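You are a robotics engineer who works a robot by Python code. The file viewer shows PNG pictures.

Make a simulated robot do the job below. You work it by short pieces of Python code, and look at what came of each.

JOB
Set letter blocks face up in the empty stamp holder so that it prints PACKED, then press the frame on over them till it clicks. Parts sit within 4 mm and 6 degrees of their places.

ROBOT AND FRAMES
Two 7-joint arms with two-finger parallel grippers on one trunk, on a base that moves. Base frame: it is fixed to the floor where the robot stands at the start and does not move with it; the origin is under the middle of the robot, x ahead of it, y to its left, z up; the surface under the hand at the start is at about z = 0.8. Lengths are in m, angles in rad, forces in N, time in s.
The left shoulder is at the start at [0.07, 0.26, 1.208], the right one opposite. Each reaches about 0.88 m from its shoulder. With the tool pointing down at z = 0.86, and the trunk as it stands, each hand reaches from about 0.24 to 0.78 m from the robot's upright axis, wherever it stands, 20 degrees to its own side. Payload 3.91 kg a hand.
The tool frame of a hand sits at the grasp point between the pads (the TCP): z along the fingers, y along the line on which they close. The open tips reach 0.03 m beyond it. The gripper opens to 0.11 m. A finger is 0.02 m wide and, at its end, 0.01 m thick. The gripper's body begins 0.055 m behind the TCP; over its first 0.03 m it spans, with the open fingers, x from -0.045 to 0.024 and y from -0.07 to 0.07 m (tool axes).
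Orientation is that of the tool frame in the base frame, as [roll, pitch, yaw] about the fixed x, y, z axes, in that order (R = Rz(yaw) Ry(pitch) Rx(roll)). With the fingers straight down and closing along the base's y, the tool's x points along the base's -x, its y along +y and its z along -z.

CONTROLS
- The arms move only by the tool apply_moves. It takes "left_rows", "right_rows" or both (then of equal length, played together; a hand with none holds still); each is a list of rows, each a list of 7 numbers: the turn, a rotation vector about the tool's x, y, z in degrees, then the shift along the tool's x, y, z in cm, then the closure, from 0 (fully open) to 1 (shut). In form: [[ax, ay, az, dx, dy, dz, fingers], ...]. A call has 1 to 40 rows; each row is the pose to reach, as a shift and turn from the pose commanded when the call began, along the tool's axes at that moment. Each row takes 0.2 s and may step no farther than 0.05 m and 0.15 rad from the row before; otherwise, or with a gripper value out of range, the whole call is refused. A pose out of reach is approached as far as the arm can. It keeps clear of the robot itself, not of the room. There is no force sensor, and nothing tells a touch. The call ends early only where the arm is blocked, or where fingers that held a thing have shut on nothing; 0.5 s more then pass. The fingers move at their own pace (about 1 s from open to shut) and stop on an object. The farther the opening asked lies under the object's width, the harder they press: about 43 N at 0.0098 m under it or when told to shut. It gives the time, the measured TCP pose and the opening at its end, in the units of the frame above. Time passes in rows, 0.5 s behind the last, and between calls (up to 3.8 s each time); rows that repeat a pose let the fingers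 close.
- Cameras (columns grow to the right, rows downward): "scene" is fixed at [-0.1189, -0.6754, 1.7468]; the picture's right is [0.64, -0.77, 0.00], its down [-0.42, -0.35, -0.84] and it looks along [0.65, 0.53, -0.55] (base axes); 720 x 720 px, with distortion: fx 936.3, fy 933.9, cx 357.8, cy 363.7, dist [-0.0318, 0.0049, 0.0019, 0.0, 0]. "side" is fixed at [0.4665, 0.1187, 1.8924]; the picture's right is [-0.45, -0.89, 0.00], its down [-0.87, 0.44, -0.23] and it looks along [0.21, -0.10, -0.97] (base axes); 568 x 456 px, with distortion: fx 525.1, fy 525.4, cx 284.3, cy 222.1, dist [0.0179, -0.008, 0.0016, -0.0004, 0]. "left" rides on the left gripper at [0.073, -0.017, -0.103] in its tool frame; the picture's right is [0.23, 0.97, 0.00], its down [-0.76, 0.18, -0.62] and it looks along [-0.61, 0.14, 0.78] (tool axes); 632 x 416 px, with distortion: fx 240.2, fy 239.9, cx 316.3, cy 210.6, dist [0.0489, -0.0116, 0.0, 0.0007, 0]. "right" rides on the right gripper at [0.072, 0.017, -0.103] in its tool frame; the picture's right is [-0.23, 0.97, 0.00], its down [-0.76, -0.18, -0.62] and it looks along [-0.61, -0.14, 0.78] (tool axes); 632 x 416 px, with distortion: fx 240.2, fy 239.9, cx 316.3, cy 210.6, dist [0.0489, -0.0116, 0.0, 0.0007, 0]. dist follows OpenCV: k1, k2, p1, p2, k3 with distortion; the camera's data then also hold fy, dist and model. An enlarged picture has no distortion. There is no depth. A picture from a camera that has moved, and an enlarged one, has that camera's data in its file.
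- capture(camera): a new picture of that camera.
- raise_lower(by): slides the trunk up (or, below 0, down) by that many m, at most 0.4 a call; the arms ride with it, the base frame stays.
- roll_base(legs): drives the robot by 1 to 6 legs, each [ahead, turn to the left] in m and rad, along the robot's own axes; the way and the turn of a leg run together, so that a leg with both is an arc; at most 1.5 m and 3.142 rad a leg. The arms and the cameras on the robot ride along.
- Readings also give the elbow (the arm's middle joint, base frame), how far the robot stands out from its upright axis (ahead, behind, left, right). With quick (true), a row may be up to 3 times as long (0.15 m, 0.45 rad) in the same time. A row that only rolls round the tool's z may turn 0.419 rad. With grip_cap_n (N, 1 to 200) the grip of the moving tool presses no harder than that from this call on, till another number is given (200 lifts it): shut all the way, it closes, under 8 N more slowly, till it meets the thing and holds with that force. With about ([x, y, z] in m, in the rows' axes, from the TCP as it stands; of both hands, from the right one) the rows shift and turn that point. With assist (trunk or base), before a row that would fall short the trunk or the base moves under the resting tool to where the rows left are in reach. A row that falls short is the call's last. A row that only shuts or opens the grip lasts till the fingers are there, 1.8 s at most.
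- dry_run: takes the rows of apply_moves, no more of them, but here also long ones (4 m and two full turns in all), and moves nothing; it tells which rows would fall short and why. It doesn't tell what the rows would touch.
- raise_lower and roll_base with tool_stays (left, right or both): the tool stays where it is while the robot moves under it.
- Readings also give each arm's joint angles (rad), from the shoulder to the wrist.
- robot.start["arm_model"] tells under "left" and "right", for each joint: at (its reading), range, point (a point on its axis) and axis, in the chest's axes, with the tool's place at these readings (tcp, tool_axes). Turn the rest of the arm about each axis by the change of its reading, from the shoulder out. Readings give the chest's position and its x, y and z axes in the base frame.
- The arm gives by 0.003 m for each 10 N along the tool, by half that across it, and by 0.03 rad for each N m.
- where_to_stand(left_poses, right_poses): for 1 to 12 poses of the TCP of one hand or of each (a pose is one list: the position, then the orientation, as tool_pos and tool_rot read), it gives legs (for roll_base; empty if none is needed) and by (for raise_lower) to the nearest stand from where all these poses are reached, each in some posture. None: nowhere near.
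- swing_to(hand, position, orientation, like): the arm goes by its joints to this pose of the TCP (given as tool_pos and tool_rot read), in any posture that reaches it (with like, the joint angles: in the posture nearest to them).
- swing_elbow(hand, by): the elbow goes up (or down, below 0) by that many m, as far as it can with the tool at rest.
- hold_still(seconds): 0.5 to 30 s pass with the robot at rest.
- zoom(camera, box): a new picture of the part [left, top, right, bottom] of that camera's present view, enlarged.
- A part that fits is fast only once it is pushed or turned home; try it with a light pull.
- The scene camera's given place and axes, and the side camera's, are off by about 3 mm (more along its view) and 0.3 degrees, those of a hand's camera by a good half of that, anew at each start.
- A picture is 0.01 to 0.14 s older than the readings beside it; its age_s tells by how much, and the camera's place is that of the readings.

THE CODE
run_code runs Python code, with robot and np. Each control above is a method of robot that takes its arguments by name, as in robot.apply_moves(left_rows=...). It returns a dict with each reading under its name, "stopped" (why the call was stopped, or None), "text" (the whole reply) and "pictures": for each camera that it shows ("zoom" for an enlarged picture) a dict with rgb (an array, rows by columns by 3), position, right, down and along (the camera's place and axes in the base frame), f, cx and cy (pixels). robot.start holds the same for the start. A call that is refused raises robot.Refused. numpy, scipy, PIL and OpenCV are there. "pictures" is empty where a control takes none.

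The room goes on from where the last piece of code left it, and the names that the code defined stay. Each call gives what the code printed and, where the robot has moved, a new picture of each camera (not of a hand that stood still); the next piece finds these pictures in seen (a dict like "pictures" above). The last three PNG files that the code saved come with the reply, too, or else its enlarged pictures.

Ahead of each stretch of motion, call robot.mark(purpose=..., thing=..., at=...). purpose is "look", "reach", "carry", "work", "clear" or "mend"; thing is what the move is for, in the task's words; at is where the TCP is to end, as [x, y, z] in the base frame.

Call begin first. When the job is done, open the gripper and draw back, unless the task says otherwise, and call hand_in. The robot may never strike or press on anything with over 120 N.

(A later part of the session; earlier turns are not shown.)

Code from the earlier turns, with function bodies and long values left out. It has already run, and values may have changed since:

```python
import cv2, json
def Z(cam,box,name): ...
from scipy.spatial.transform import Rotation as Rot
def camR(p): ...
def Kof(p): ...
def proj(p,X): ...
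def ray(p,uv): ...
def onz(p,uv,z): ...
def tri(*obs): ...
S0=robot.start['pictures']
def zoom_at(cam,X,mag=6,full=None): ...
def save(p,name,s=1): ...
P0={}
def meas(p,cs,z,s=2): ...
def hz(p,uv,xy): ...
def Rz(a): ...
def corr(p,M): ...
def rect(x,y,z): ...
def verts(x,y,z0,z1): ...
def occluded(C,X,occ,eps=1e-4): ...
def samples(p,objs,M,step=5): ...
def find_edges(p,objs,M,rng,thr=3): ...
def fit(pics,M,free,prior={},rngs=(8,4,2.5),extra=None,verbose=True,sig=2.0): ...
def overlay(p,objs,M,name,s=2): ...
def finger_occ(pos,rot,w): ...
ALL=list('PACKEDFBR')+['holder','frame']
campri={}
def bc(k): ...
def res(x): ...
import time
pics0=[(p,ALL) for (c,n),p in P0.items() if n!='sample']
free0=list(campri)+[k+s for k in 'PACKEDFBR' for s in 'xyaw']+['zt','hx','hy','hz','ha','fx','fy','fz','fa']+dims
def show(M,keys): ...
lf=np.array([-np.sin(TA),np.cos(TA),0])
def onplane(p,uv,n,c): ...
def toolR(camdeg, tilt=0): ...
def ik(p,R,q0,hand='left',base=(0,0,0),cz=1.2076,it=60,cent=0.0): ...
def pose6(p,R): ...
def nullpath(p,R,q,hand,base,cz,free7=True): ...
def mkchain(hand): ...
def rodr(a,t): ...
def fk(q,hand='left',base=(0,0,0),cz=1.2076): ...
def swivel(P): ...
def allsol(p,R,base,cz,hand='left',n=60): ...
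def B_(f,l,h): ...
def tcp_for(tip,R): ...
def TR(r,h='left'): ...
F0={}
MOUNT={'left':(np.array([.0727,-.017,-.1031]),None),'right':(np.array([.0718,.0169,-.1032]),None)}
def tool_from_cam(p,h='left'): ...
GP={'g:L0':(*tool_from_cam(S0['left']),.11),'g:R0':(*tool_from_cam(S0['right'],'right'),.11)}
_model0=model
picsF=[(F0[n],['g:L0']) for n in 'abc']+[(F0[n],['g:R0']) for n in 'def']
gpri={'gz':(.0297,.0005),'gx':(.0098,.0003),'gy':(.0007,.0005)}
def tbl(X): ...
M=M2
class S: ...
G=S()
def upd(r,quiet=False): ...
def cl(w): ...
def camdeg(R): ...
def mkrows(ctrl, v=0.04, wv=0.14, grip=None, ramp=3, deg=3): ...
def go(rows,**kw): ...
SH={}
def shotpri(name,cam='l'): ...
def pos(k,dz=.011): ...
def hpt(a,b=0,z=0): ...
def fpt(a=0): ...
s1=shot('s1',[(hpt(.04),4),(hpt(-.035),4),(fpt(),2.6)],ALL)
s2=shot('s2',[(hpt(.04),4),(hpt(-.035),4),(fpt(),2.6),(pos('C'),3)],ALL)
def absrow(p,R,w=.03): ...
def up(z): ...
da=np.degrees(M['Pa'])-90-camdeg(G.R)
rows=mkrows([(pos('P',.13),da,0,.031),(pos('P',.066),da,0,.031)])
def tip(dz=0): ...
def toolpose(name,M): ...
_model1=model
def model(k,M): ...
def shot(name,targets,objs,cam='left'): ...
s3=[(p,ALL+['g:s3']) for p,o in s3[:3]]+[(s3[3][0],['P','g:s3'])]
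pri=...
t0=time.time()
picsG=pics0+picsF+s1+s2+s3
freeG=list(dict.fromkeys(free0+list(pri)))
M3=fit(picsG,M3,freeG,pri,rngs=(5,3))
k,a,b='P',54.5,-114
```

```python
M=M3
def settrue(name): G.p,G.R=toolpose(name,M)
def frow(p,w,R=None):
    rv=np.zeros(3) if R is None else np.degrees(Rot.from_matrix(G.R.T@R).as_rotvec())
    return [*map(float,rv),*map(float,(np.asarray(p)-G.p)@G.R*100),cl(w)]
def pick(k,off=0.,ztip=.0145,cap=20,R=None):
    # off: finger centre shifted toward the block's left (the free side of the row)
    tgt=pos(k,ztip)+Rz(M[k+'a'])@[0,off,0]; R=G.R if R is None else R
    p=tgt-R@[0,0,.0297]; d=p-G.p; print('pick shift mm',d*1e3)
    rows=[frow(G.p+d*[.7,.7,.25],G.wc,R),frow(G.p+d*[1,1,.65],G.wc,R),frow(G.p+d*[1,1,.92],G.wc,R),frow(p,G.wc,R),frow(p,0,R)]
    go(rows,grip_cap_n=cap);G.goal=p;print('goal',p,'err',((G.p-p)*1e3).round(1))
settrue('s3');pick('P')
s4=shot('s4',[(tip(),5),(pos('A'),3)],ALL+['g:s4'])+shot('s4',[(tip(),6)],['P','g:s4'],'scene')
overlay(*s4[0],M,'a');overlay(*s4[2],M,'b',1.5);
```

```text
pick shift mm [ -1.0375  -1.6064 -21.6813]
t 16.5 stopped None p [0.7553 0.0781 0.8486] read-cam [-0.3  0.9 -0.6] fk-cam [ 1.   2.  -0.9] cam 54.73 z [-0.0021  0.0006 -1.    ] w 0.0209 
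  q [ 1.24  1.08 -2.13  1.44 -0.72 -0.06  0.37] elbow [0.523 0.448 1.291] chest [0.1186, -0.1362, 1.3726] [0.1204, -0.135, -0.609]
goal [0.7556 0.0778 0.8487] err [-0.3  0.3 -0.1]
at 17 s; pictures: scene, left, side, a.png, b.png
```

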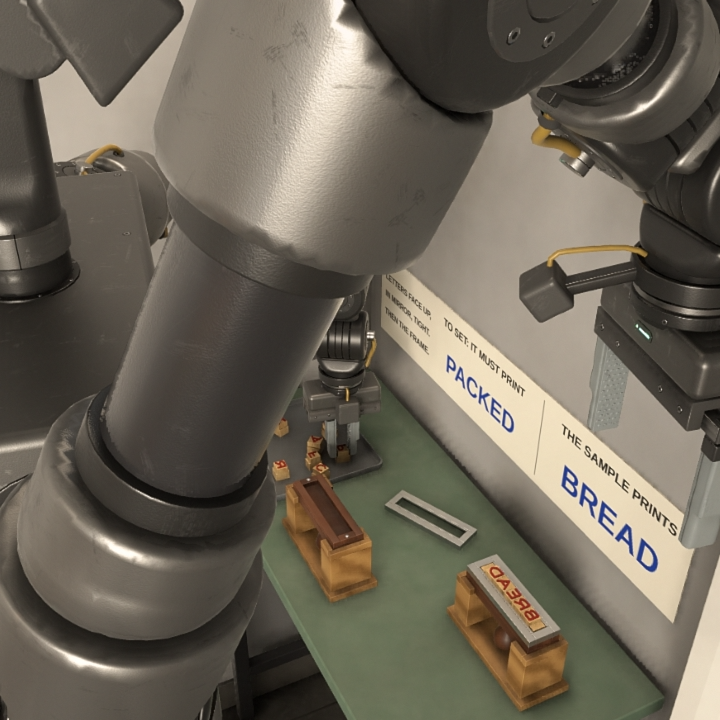

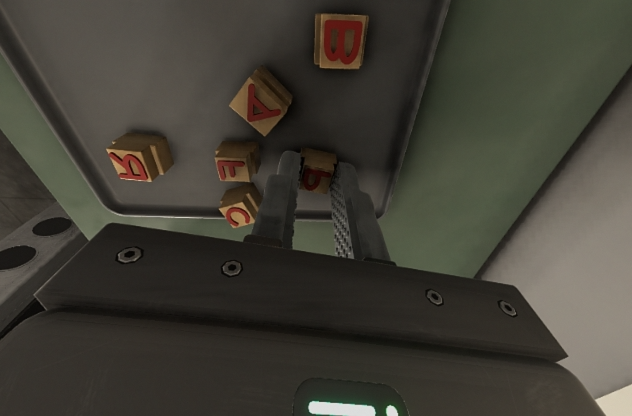

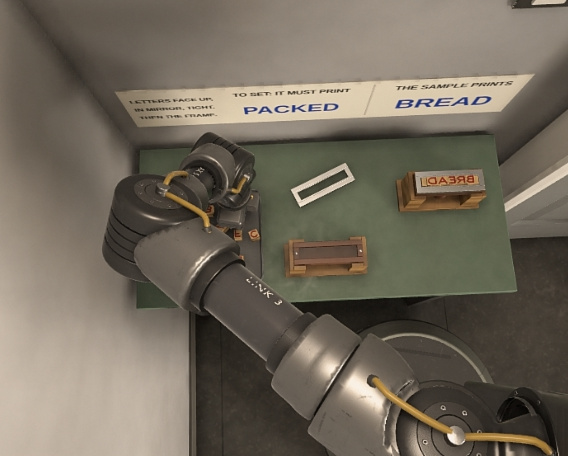

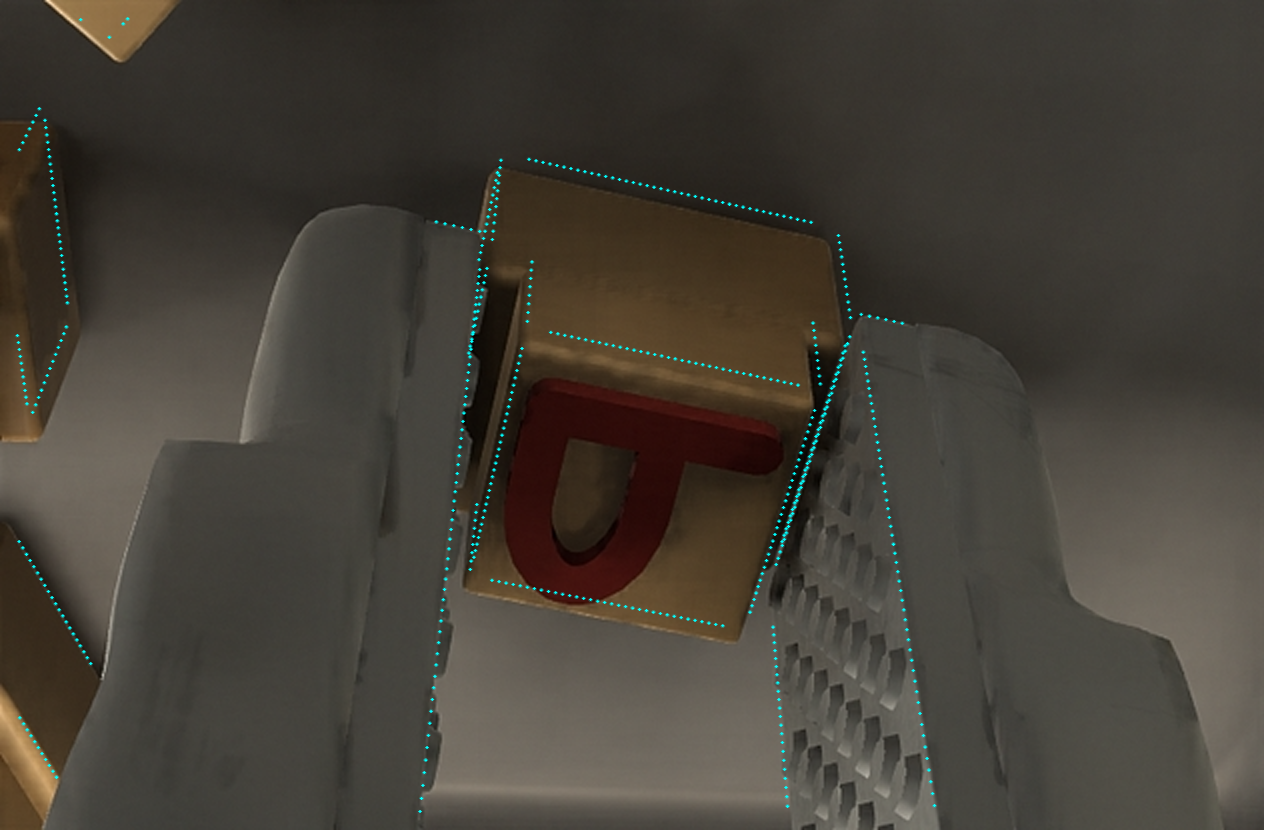

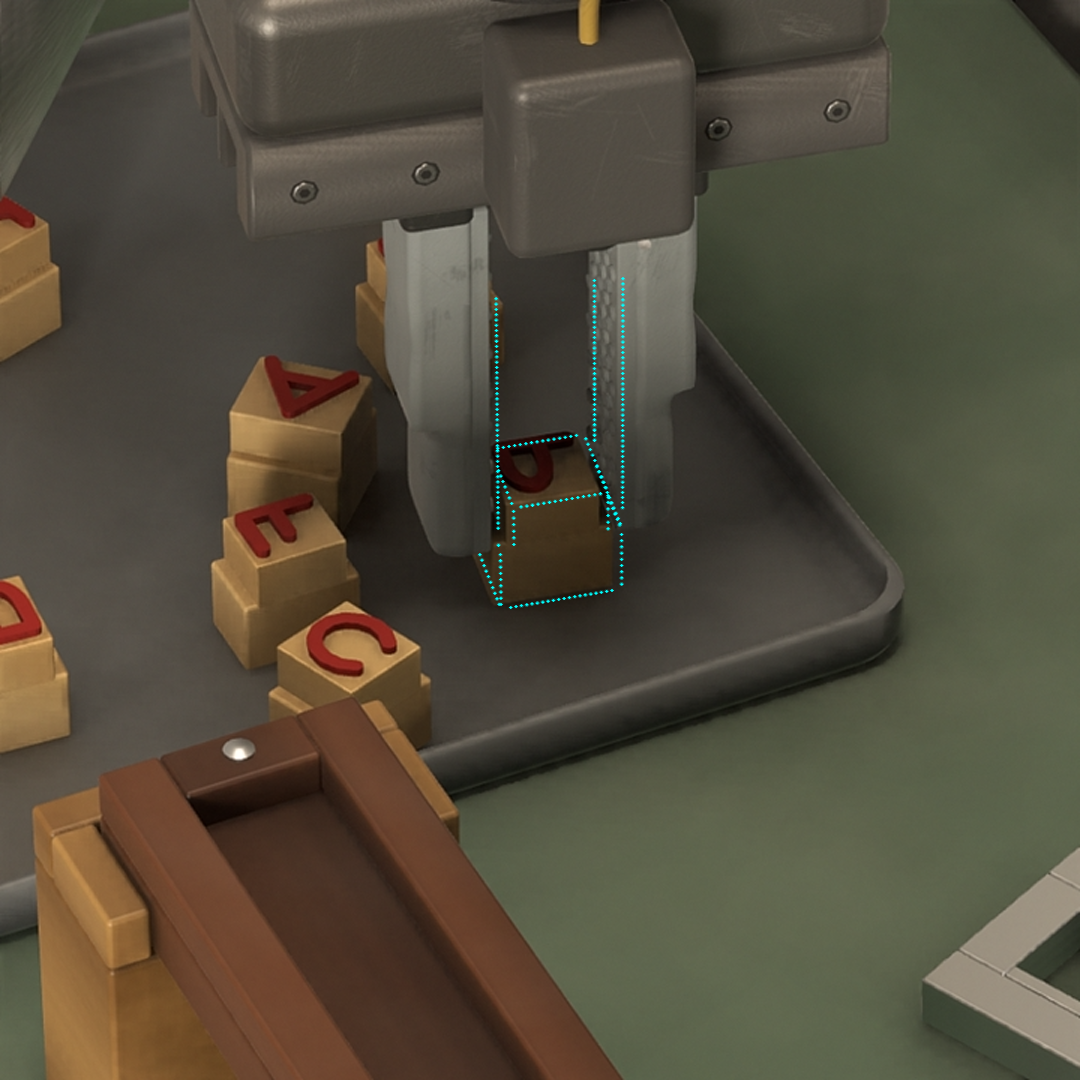

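```python
def fitshot(name,pics,extra_free={},M_=None,rngs=(12,8,5,3)):
    M_=dict(M if M_ is None else M_)
    pr={k:(0,v[1]*1.5) for k,v in shotpri(name).items()};pr[f'g:{name}_w']=(0,.0002)
    for k,s in extra_free.items(): M_.setdefault(k,M_['zt'] if k[-1]=='z' else 0.);pr[k]=(M_[k],s)
    M_=fit(pics,M_,list(pr),pr,rngs=rngs);show(M_,list(pr))
    p,R=toolpose(name,M_);print('true tool',p,'minus cam reading',((p-GP['g:'+name][0])*1e3).round(2),'z',R[:,2]);return M_
M4=fitshot('s4',s4,{'Px':.001,'Py':.001,'Pa':.01})
print('tip above tray mm',(toolpose('s4',M4)[0][2]-M4['gz']-M4['zt'])*1e3)
im=overlay(*s4[2],M4,None,4);save(im[900:1750,1000:1950],'a')
im=cv2.resize((255*(s4[2][0]['rgb']/255.)**.55).astype(np.uint8),None,fx=5,fy=5,interpolation=cv2.INTER_CUBIC);save(im[1200:2150,1250:2400],'b')
```

```text
n 1116 rms 0.66
s4l_0=-0.58±0.13 s4l_1=-1.37±0.16 s4l_2=0.24±0.10 s4l_3=-0.56±1.18 s4l_4=-1.62±0.86 s4l_5=0.53±0.80 g:s4_w=0.03±0.04 Px=754.43±0.04 Py=78.65±0.05 Pa=144.93°
true tool [0.7549 0.0792 0.8476] minus cam reading [-0.41  1.1  -1.  ] z [-0.0032  0.0004 -1.    ]
tip above tray mm 13.49279457823782
at 17 s; pictures: a.png, b.png
```

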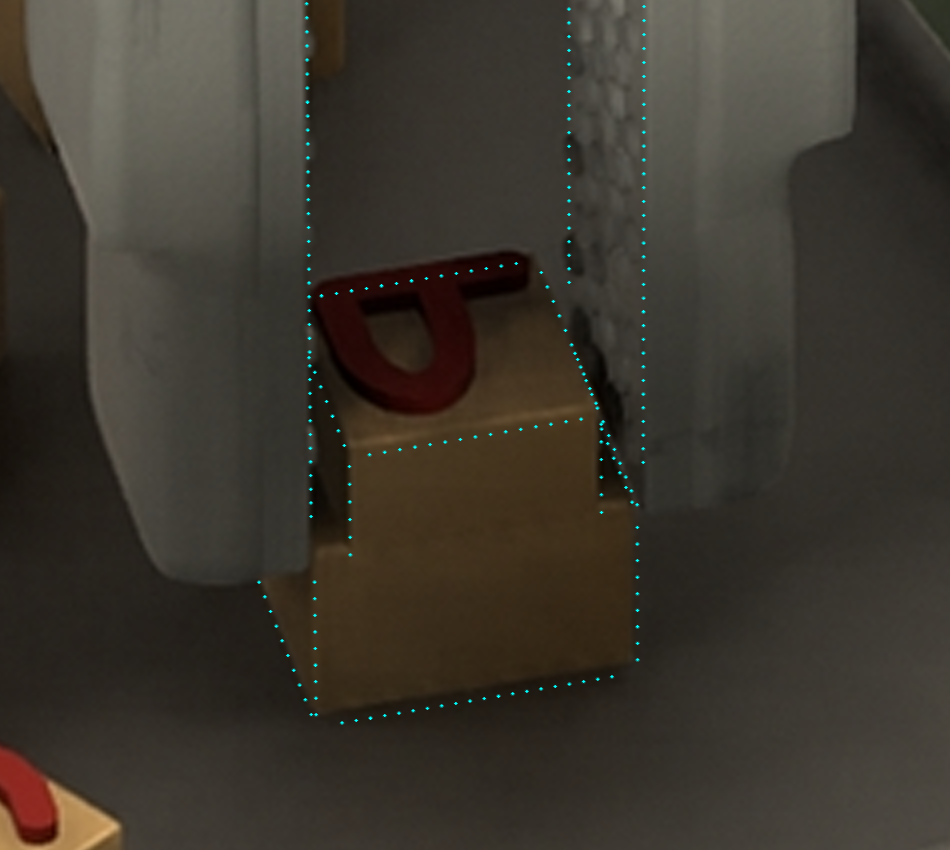

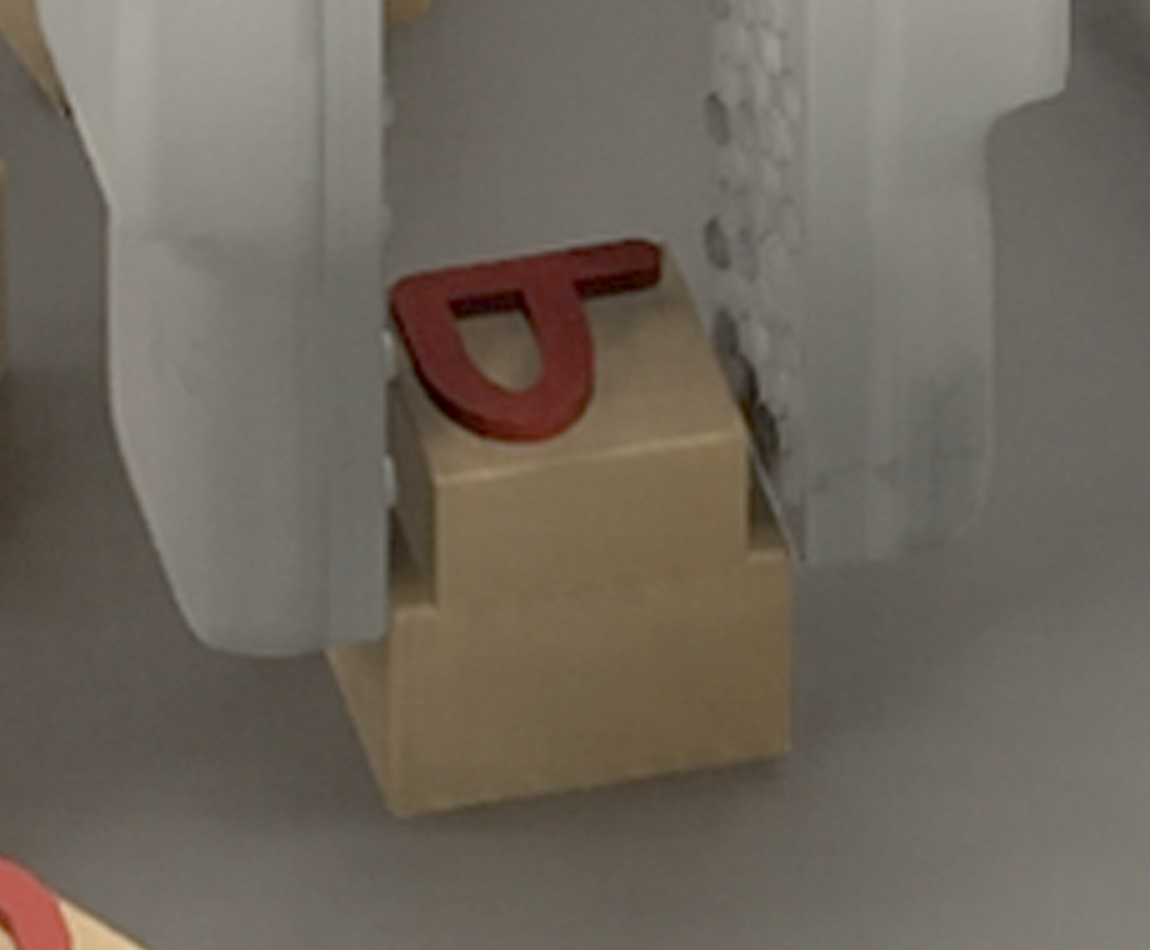

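```python
M=M4;settrue('s4')
p=G.p+up(.0022)
robot.mark(purpose='mend',thing='letter block P',at=list(p))
go([frow(G.p,.025),frow(p,.025),frow(p,.025),frow(p,0)],grip_cap_n=20)
s5=shot('s5',[(tip(),5),(pos('A'),3)],ALL+['g:s5'])+shot('s5',[(tip(),6)],['P','g:s5'],'scene')
M5=fitshot('s5',s5,{'Px':.001,'Py':.001,'Pa':.01,'Pz':.0005})
print('tip above tray mm',(toolpose('s5',M5)[0][2]-M5['gz']-M5['zt'])*1e3)
overlay(*s5[0],M5,'a');im=overlay(*s5[2],M5,None,4);save(im[900:1750,1000:1950],'b')
```

```text
t 18.2 stopped None p [0.7551 0.0788 0.8507] read-cam [0.8 1.2 0. ] fk-cam [ 0.7  1.7 -1.4] cam 54.64 z [-0.0021  0.0024 -1.    ] w 0.0163 
  q [ 1.24  1.09 -2.12  1.45 -0.72 -0.06  0.37] elbow [0.522 0.451 1.294] chest [0.1186, -0.1362, 1.3726] [0.1204, -0.135, -0.609]
n 1047 rms 0.62
s5l_0=-0.27±0.14 s5l_1=-1.03±0.17 s5l_2=0.06±0.11 s5l_3=-1.85±1.16 s5l_4=0.97±0.89 s5l_5=0.53±0.79 g:s5_w=-0.27±0.04 Px=754.94±0.05 Py=79.37±0.06 Pa=144.69° Pz=804.83±0.10
true tool [0.7552 0.0794 0.8501] minus cam reading [ 0.09  0.59 -0.55] z [-0.0017  0.0003 -1.    ]
tip above tray mm 16.015960291692277
at 18 s; pictures: scene, left, side, a.png, b.png
```

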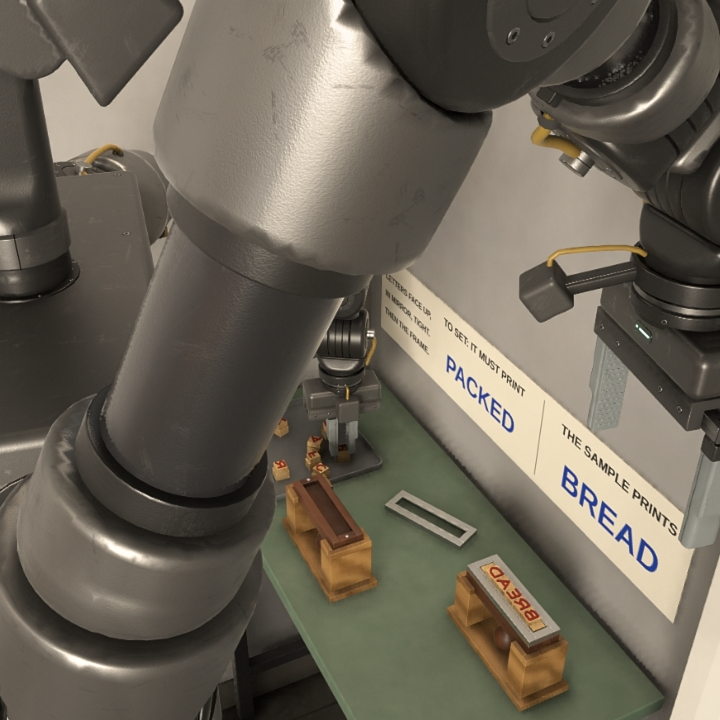

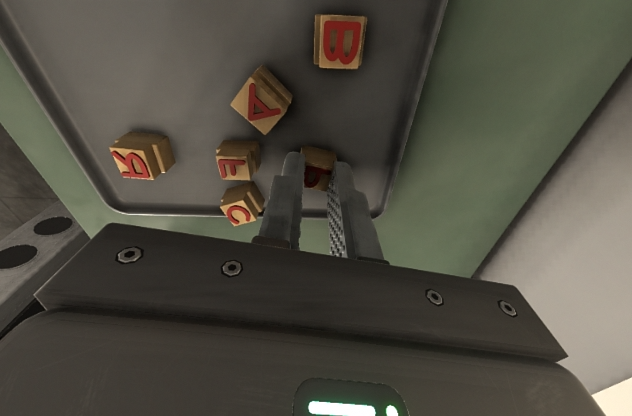

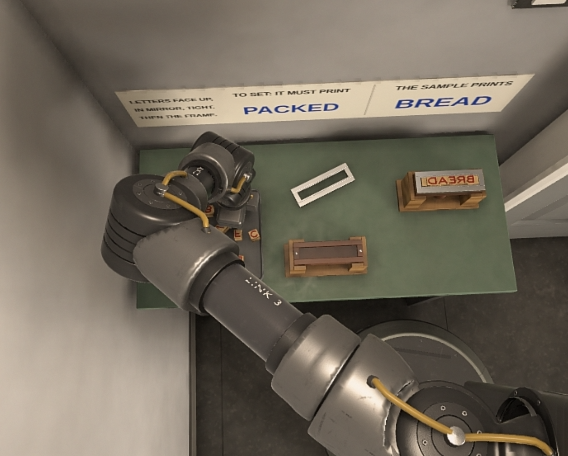

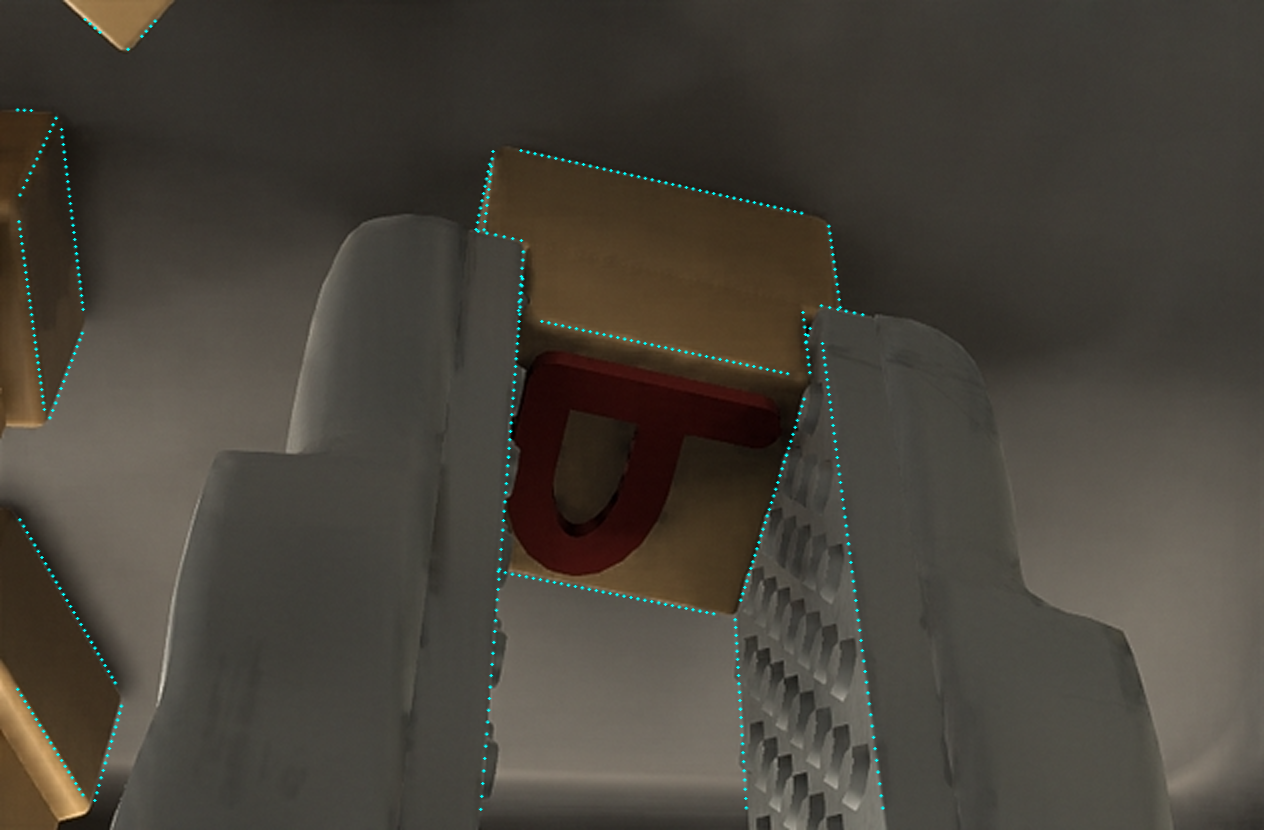

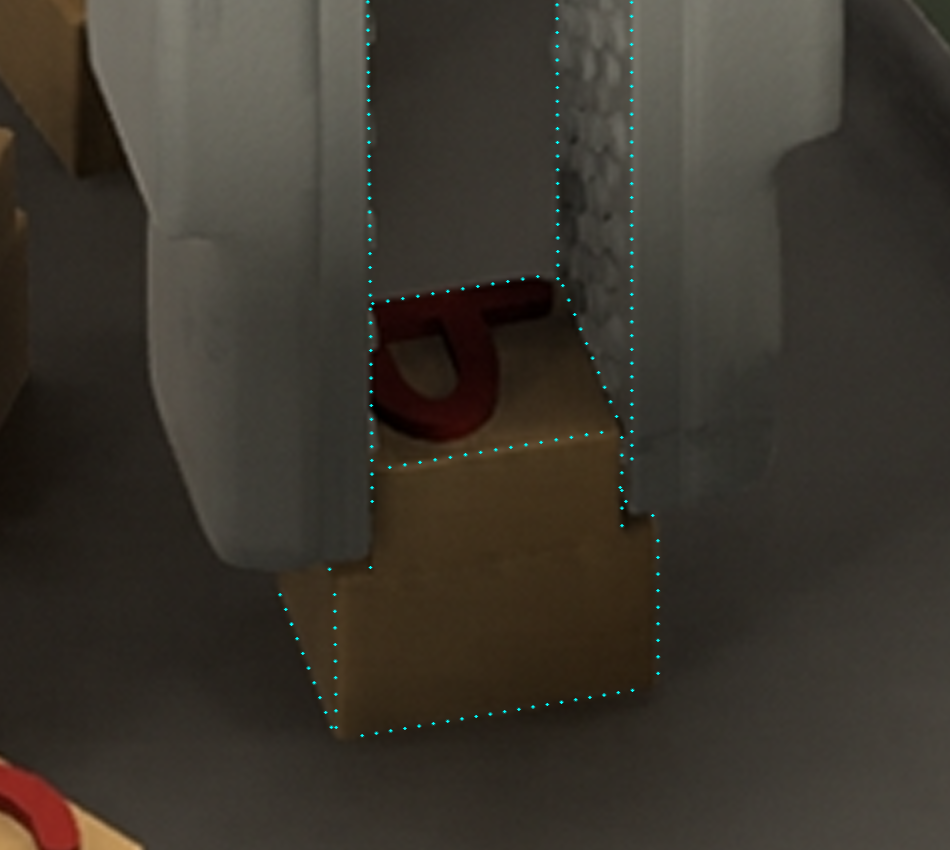

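```python
M=M5
def hold(k,name):
    p,R=toolpose(name,M);o,Rb,_,_=model(k,M);G.rel=((o-p)@R,R.T@Rb);print('in hand',G.rel[0]*1e3,np.degrees(Rot.from_matrix(G.rel[1]).as_euler('xyz')))
def heldinit(k,M_):
    o=G.p+G.R@G.rel[0];Rb=G.R@G.rel[1];a=np.arctan2(Rb[1,0],Rb[0,0]);rv=Rot.from_matrix(Rz(a).T@Rb).as_rotvec()
    M_.update({k+'x':o[0],k+'y':o[1],k+'z':o[2],k+'a':a,k+'r':rv[0],k+'p':rv[1]})
def carry_rows(along,cam,tilt=0,zb=.005,side=0.):
    R=toolR(cam,tilt);p=hpt(along,0,zb)-R@G.rel[0];da=cam-camdeg(G.R)
    top=M['hz']+.045+G.rel[0][2];s=G.p.copy()
    c=[(s+up(.045),0,tilt,0),(np.r_[(s+.05*(p-s))[:2],top-.01],.2*da,tilt,0),(np.r_[(s+.55*(p-s))[:2],top+.01],.62*da,tilt,0),(np.r_[(p+side*lf)[:2],top],da,tilt,0),(p+side*lf+up(.02),da,tilt,0),(p,da,tilt,0)]
    return mkrows(c,v=.035,wv=.145),p
hold('P','s5');settrue('s5')
HA=np.degrees(M['ha'])
rows,p=carry_rows(-M['sL']/2+M['Pw']/2+.002,HA-90)
print(len(rows));print(np.array([[*tbl(y[:3]-up(.045)),y[3]] for y in mkrows.Y]))
robot.mark(purpose='carry',thing='letter block P',at=list(p-up(.0125)))
go(rows);print('goal',p)
heldinit('P2',M)
s6=shot('s6',[(tip(),5),(tip(),2.5)],['holder','P2','g:s6'])+shot('s6',[(hpt(-.02,0,.005),6)],['holder','P2','g:s6'],'scene')
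overlay(*s6[0],M,'a');overlay(*s6[2],M,'b',1.5);
```

```text
in hand [-0.1299 -0.0954 45.3162] [179.9555  -0.091  -90.0369]
25
[[   0.657     0.381     0.813    -0.1782]
 [   0.657     0.38      0.832    -2.0951]
 [   0.655     0.377     0.858    -8.1406]
 [   0.653     0.372     0.877   -15.984 ]
 [   0.65      0.366     0.892   -24.009 ]
 [   0.647     0.359     0.903   -32.078 ]
 [   0.643     0.351     0.912   -40.1595]
 [   0.638     0.341     0.919   -48.243 ]
 [   0.633     0.331     0.924   -56.325 ]
 [   0.628     0.32      0.929   -64.4038]
 [   0.622     0.308     0.932   -72.479 ]
 [   0.617     0.296     0.935   -80.5504]
 [   0.611     0.284     0.937   -88.6188]
 [   0.605     0.271     0.938   -96.6851]
 [   0.599     0.259     0.939  -104.7506]
 [   0.593     0.246     0.939  -112.8162]
 [   0.587     0.233     0.939  -120.882 ]
 [   0.581     0.221     0.938  -128.9479]
 [   0.575     0.208     0.937  -137.0131]
 [   0.569     0.196     0.936  -145.0774]
 [   0.563     0.183     0.933  -153.1394]
 [   0.557     0.171     0.928  -161.1909]
 [   0.552     0.161     0.916  -167.6369]
 [   0.551     0.159     0.899  -168.7731]
 [   0.551     0.159     0.894  -168.7838]]
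t 23.7 stopped None p [ 0.5684 -0.0807  0.9385] read-cam [ 0.2 -0.9 -0.4] fk-cam [-1.4 -0.1 -0.4] cam -113.92 z [ 0.0011  0.0007 -1.    ] w 0.0161 
  q [ 1.43  0.8  -2.15  2.22 -1.06 -0.48 -1.62] elbow [0.597 0.365 1.317] chest [0.1173, -0.137, 1.3709] [0.1204, -0.135, -0.609]
goal [ 0.5681 -0.0802  0.9386]
at 24 s; pictures: scene, left, side, a.png, b.png
```

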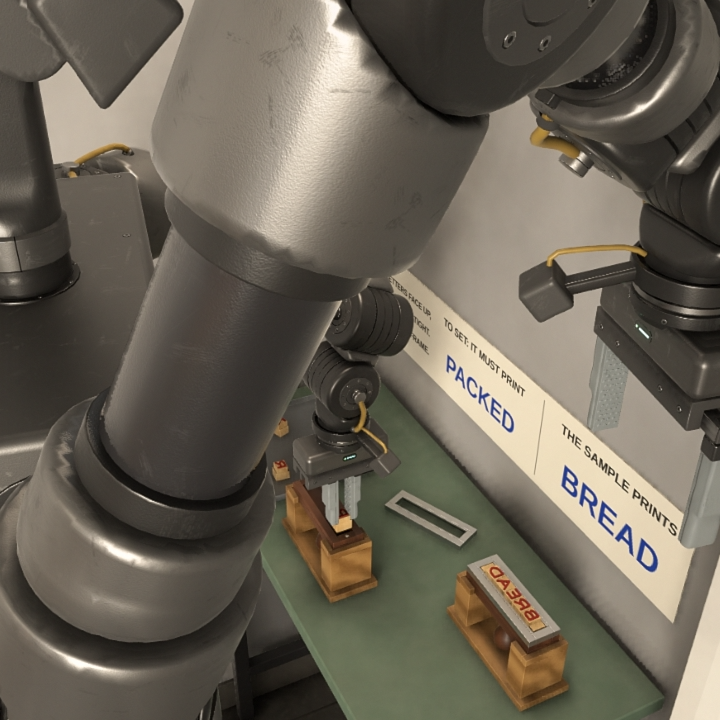

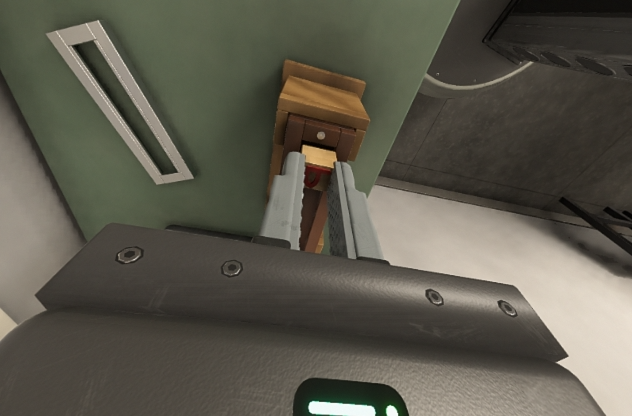

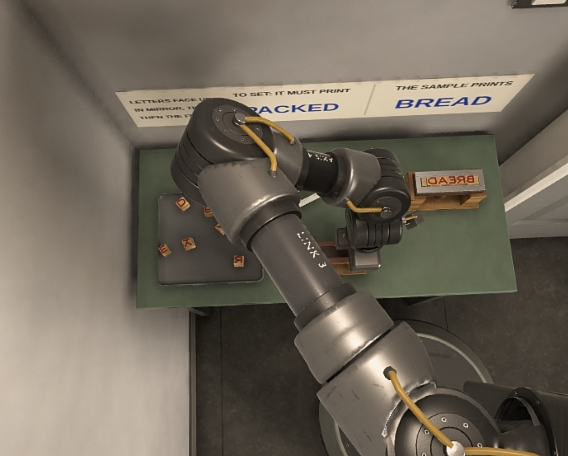

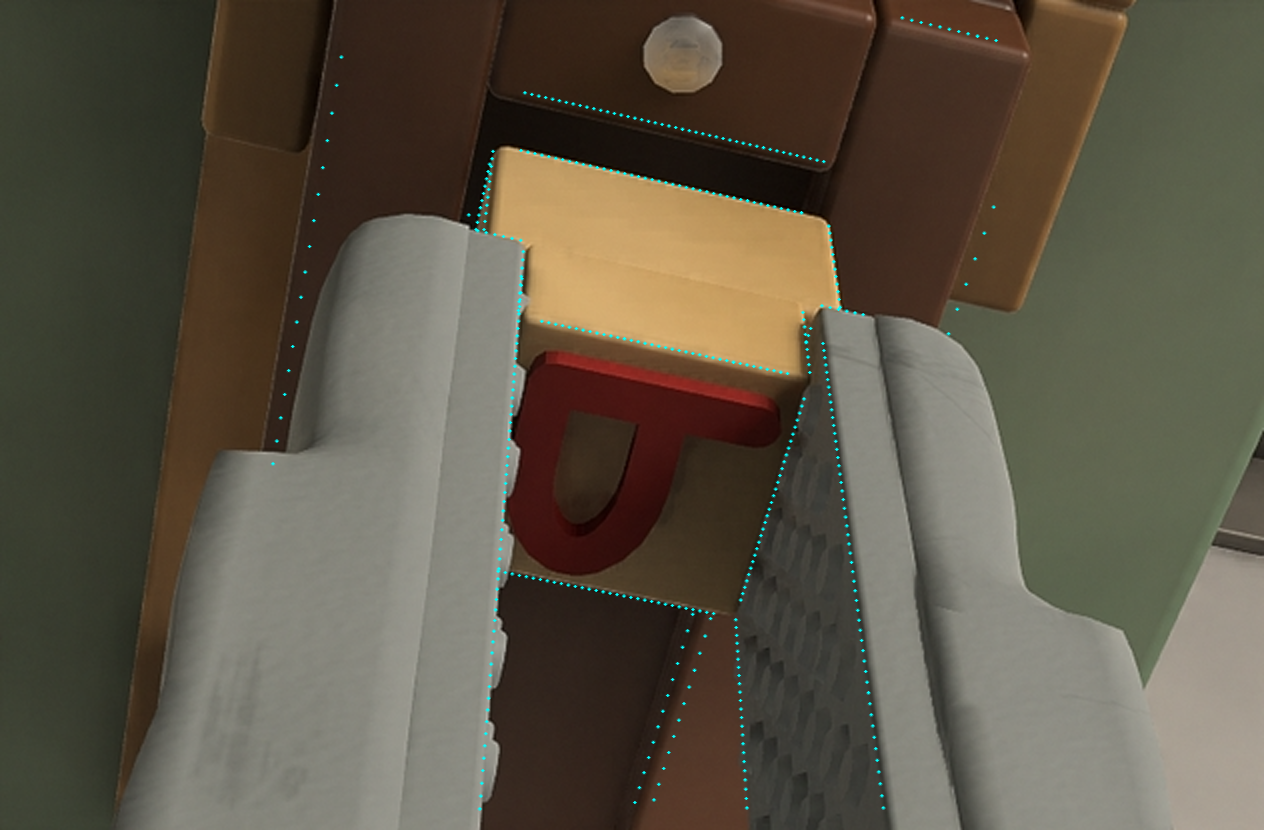

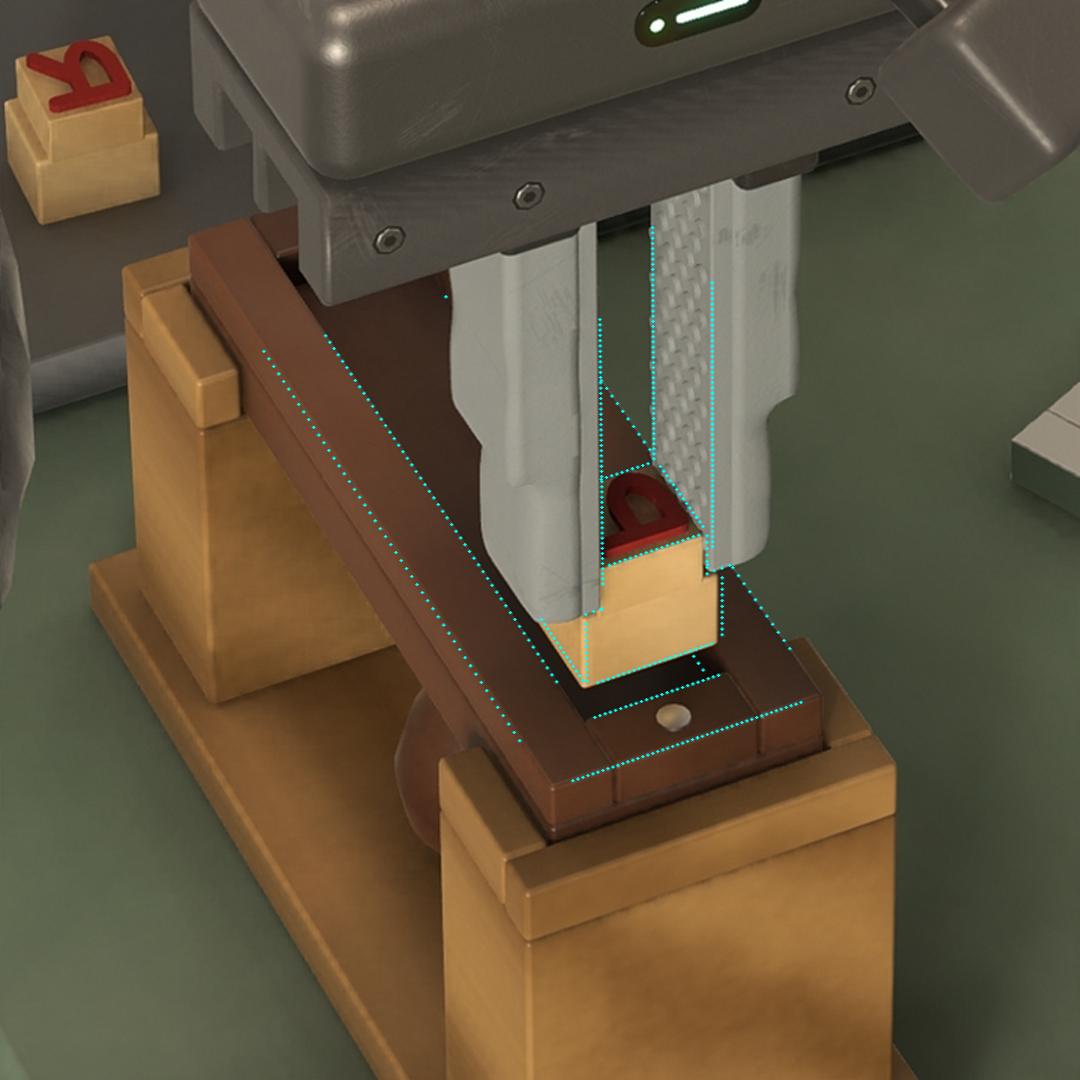

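```python
REL={}
_model2=model
def model(k,M):
    if '@' in k:
        b,name=k.split('@');_,_,E,B=_model0(b,M);p,R=toolpose(name,M);t,Rr=REL[b]
        d=np.array([M.get(f'{b}_h{i}',0.) for i in range(6)])
        return p+R@(t+d[:3]),R@Rot.from_rotvec(d[3:]).as_matrix()@Rr,E,B
    return _model2(k,M)
REL['P']=G.rel
def inslot(k,M_=None,quiet=False):
    M_=M if M_ is None else M_
    o,R,_,_=model(k,M_);Rh=Rz(M_['ha']);c=(o-np.array([M_['hx'],M_['hy'],M_['hz']]))@Rh;e=np.degrees(Rot.from_matrix(Rh.T@R).as_euler('xyz'));w=M_[k[0]+'w']
    if not quiet: print(k,'across %.2f along %.2f (%.2f..%.2f) z %.2f'%(c[0]*1e3,c[1]*1e3,(c[1]-w/2)*1e3,(c[1]+w/2)*1e3,c[2]*1e3),'angles',e.round(2))
    return c
for p,o in s6: o[1]='P@s6'
s6+=shot('s6',[(fpt(),2.2)],['frame'])
M6=fitshot('s6',s6);inslot('P@s6',M6)
for sub in ([0,1,3],[2]):
    m=fitshot('s6',[s6[i] for i in sub],M_=M6,rngs=(5,3));inslot('P@s6',m)
overlay(*s6[1],M6,'a');im=overlay(*s6[2],M6,None,4);save(im[1100:2250,1200:2350],'b')
```

```text
n 1422 rms 0.67
s6l_0=0.88±0.10 s6l_1=-0.27±0.16 s6l_2=-0.71±0.12 s6l_3=-0.07±0.97 s6l_4=0.74±0.58 s6l_5=1.19±0.50 g:s6_w=0.12±0.05
true tool [ 0.5673 -0.0811  0.9389] minus cam reading [-1.09 -0.45  0.4 ] z [-0.0002  0.001  -1.    ]
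P@s6 across -0.40 along -47.42 (-55.85..-39.00) z 5.24 angles [0.   0.12 0.22]
n 1030 rms 0.63
s6l_0=0.86±0.19 s6l_1=-0.41±0.18 s6l_2=-0.57±0.26 s6l_3=-0.38±1.10 s6l_4=0.52±0.98 s6l_5=0.96±0.62 g:s6_w=0.26±0.06
true tool [ 0.5673 -0.0811  0.9387] minus cam reading [-1.04 -0.46  0.22] z [ 0.0002  0.0013 -1.    ]
P@s6 across -0.35 along -47.39 (-55.81..-38.96) z 5.06 angles [0.03 0.11 0.22]
n 398 rms 0.73
s6l_0=0.36±0.44 s6l_1=-0.22±0.23 s6l_2=0.18±0.79 s6l_3=-0.70±1.57 s6l_4=1.11±1.54 s6l_5=1.23±1.64 g:s6_w=0.11±0.09
true tool [ 0.5679 -0.0806  0.9382] minus cam reading [-0.5   0.11 -0.22] z [-0.0003  0.0017 -1.    ]
P@s6 across -0.11 along -46.65 (-55.07..-38.22) z 4.62 angles [0.04 0.15 0.23]
at 24 s; pictures: a.png, b.png
```

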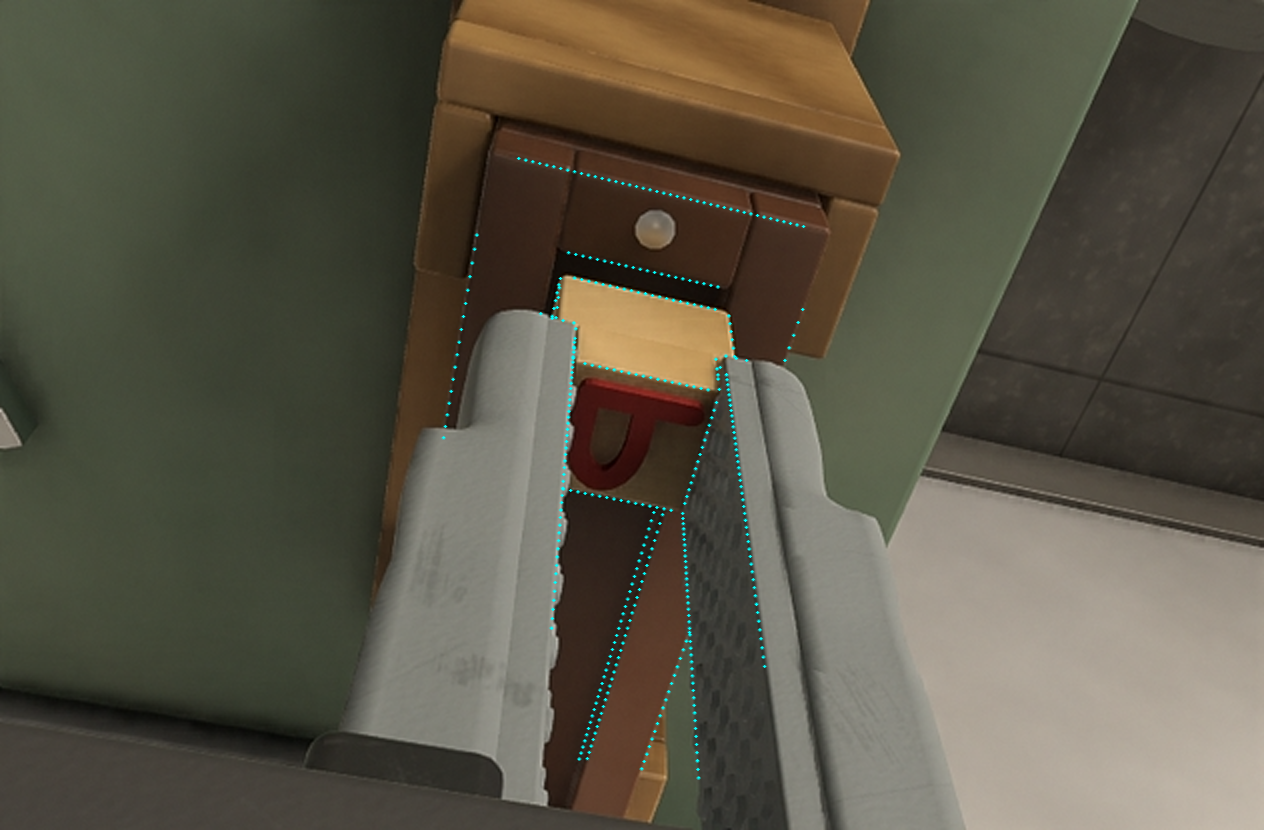

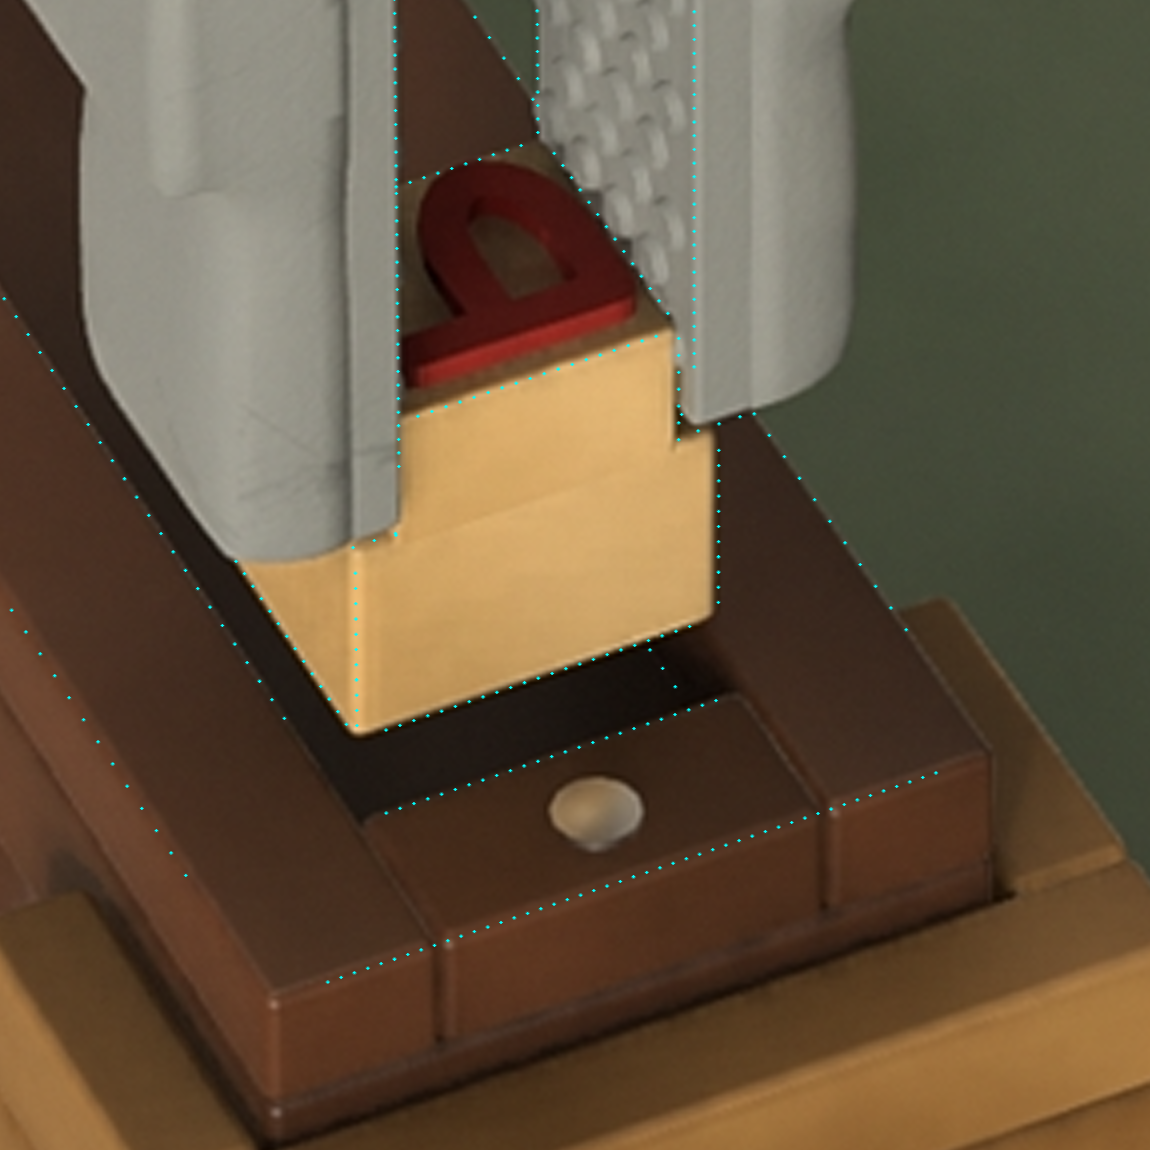

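```python
M=M6
def insert(k,name,along_entry,along_end,zend=None,across=0.,Rn=None):
    settrue(name);c=inslot(f'{k}@{name}');Rh=Rz(M['ha']);zend=-M['sd']+.0002 if zend is None else zend
    Rn_=G.R if Rn is None else Rn;t=REL[k][0];sh=G.R@t-Rn_@t
    P=lambda x,y,z:G.p+sh+Rh@(np.array([x,y,z])-c)
    z0=c[2]
    pts=[P(across,along_entry,z) for z in np.linspace(z0,-.002,max(2,int(np.ceil((z0+.002)/.003)))+1)[1:]]+[P(across,(along_entry+along_end)/2,-.005),P(across,along_end,zend+.0006),P(across,along_end,zend)]
    go([frow(p,0,Rn) for p in pts]);print('goal',pts[-1])
def look_holder(name,k,placed,along,extra={},fr=True):
    objs=['holder',f'{k}@{name}','g:'+name]+placed
    s=shot(name,[(tip(),5),(tip()+G.R[:,0]*.012,2.5)],objs)+shot(name,[(hpt(along*.5,0,.005),6)],objs,'scene')
    if fr: s+=shot(name,[(fpt(),2.2)],['frame'])
    m=fitshot(name,s,extra);inslot(f'{k}@{name}',m)
    for j in placed: inslot(j,m)
    overlay(*s[0],m,'a');im=overlay(*s[2],m,None,3);u=(proj(corr(s[2][0],m),hpt(along,0,.005))[0]*3).astype(int);save(im[max(u[1]-500,0):u[1]+500,max(u[0]-550,0):u[0]+550],'b')
    return m
aP=-M['sL']/2+M['Pw']/2
insert('P','s6',aP+.0011,aP+.0001)
M7=look_holder('s7','P',[],aP)
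```

```text
P@s6 across -0.40 along -47.42 (-55.85..-39.00) z 5.24 angles [0.   0.12 0.22]
t 25.3 stopped None p [ 0.5686 -0.082   0.9263] read-cam [ 0.5 -0.3 -0.4] fk-cam [-0.8 -0.5 -0.5] cam -113.87 z [ 0.0002  0.0033 -1.    ] w 0.0161 
  q [ 1.4   0.79 -2.15  2.18 -1.03 -0.49 -1.66] elbow [0.596 0.359 1.306] chest [0.1174, -0.1371, 1.3709] [0.1204, -0.135, -0.609]
goal [ 0.5673 -0.082   0.9263]
n 1255 rms 0.69
s7l_0=0.64±0.10 s7l_1=0.31±0.16 s7l_2=-0.30±0.13 s7l_3=1.26±0.99 s7l_4=-0.64±0.61 s7l_5=2.27±0.53 g:s7_w=0.08±0.05
true tool [ 0.568  -0.082   0.9267] minus cam reading [-0.58  0.03  0.34] z [-0.001   0.0022 -1.    ]
P@s7 across 0.56 along -47.84 (-56.27..-39.42) z -6.94 angles [0.05 0.19 0.17]
at 25 s; pictures: scene, left, side, a.png, b.png
```

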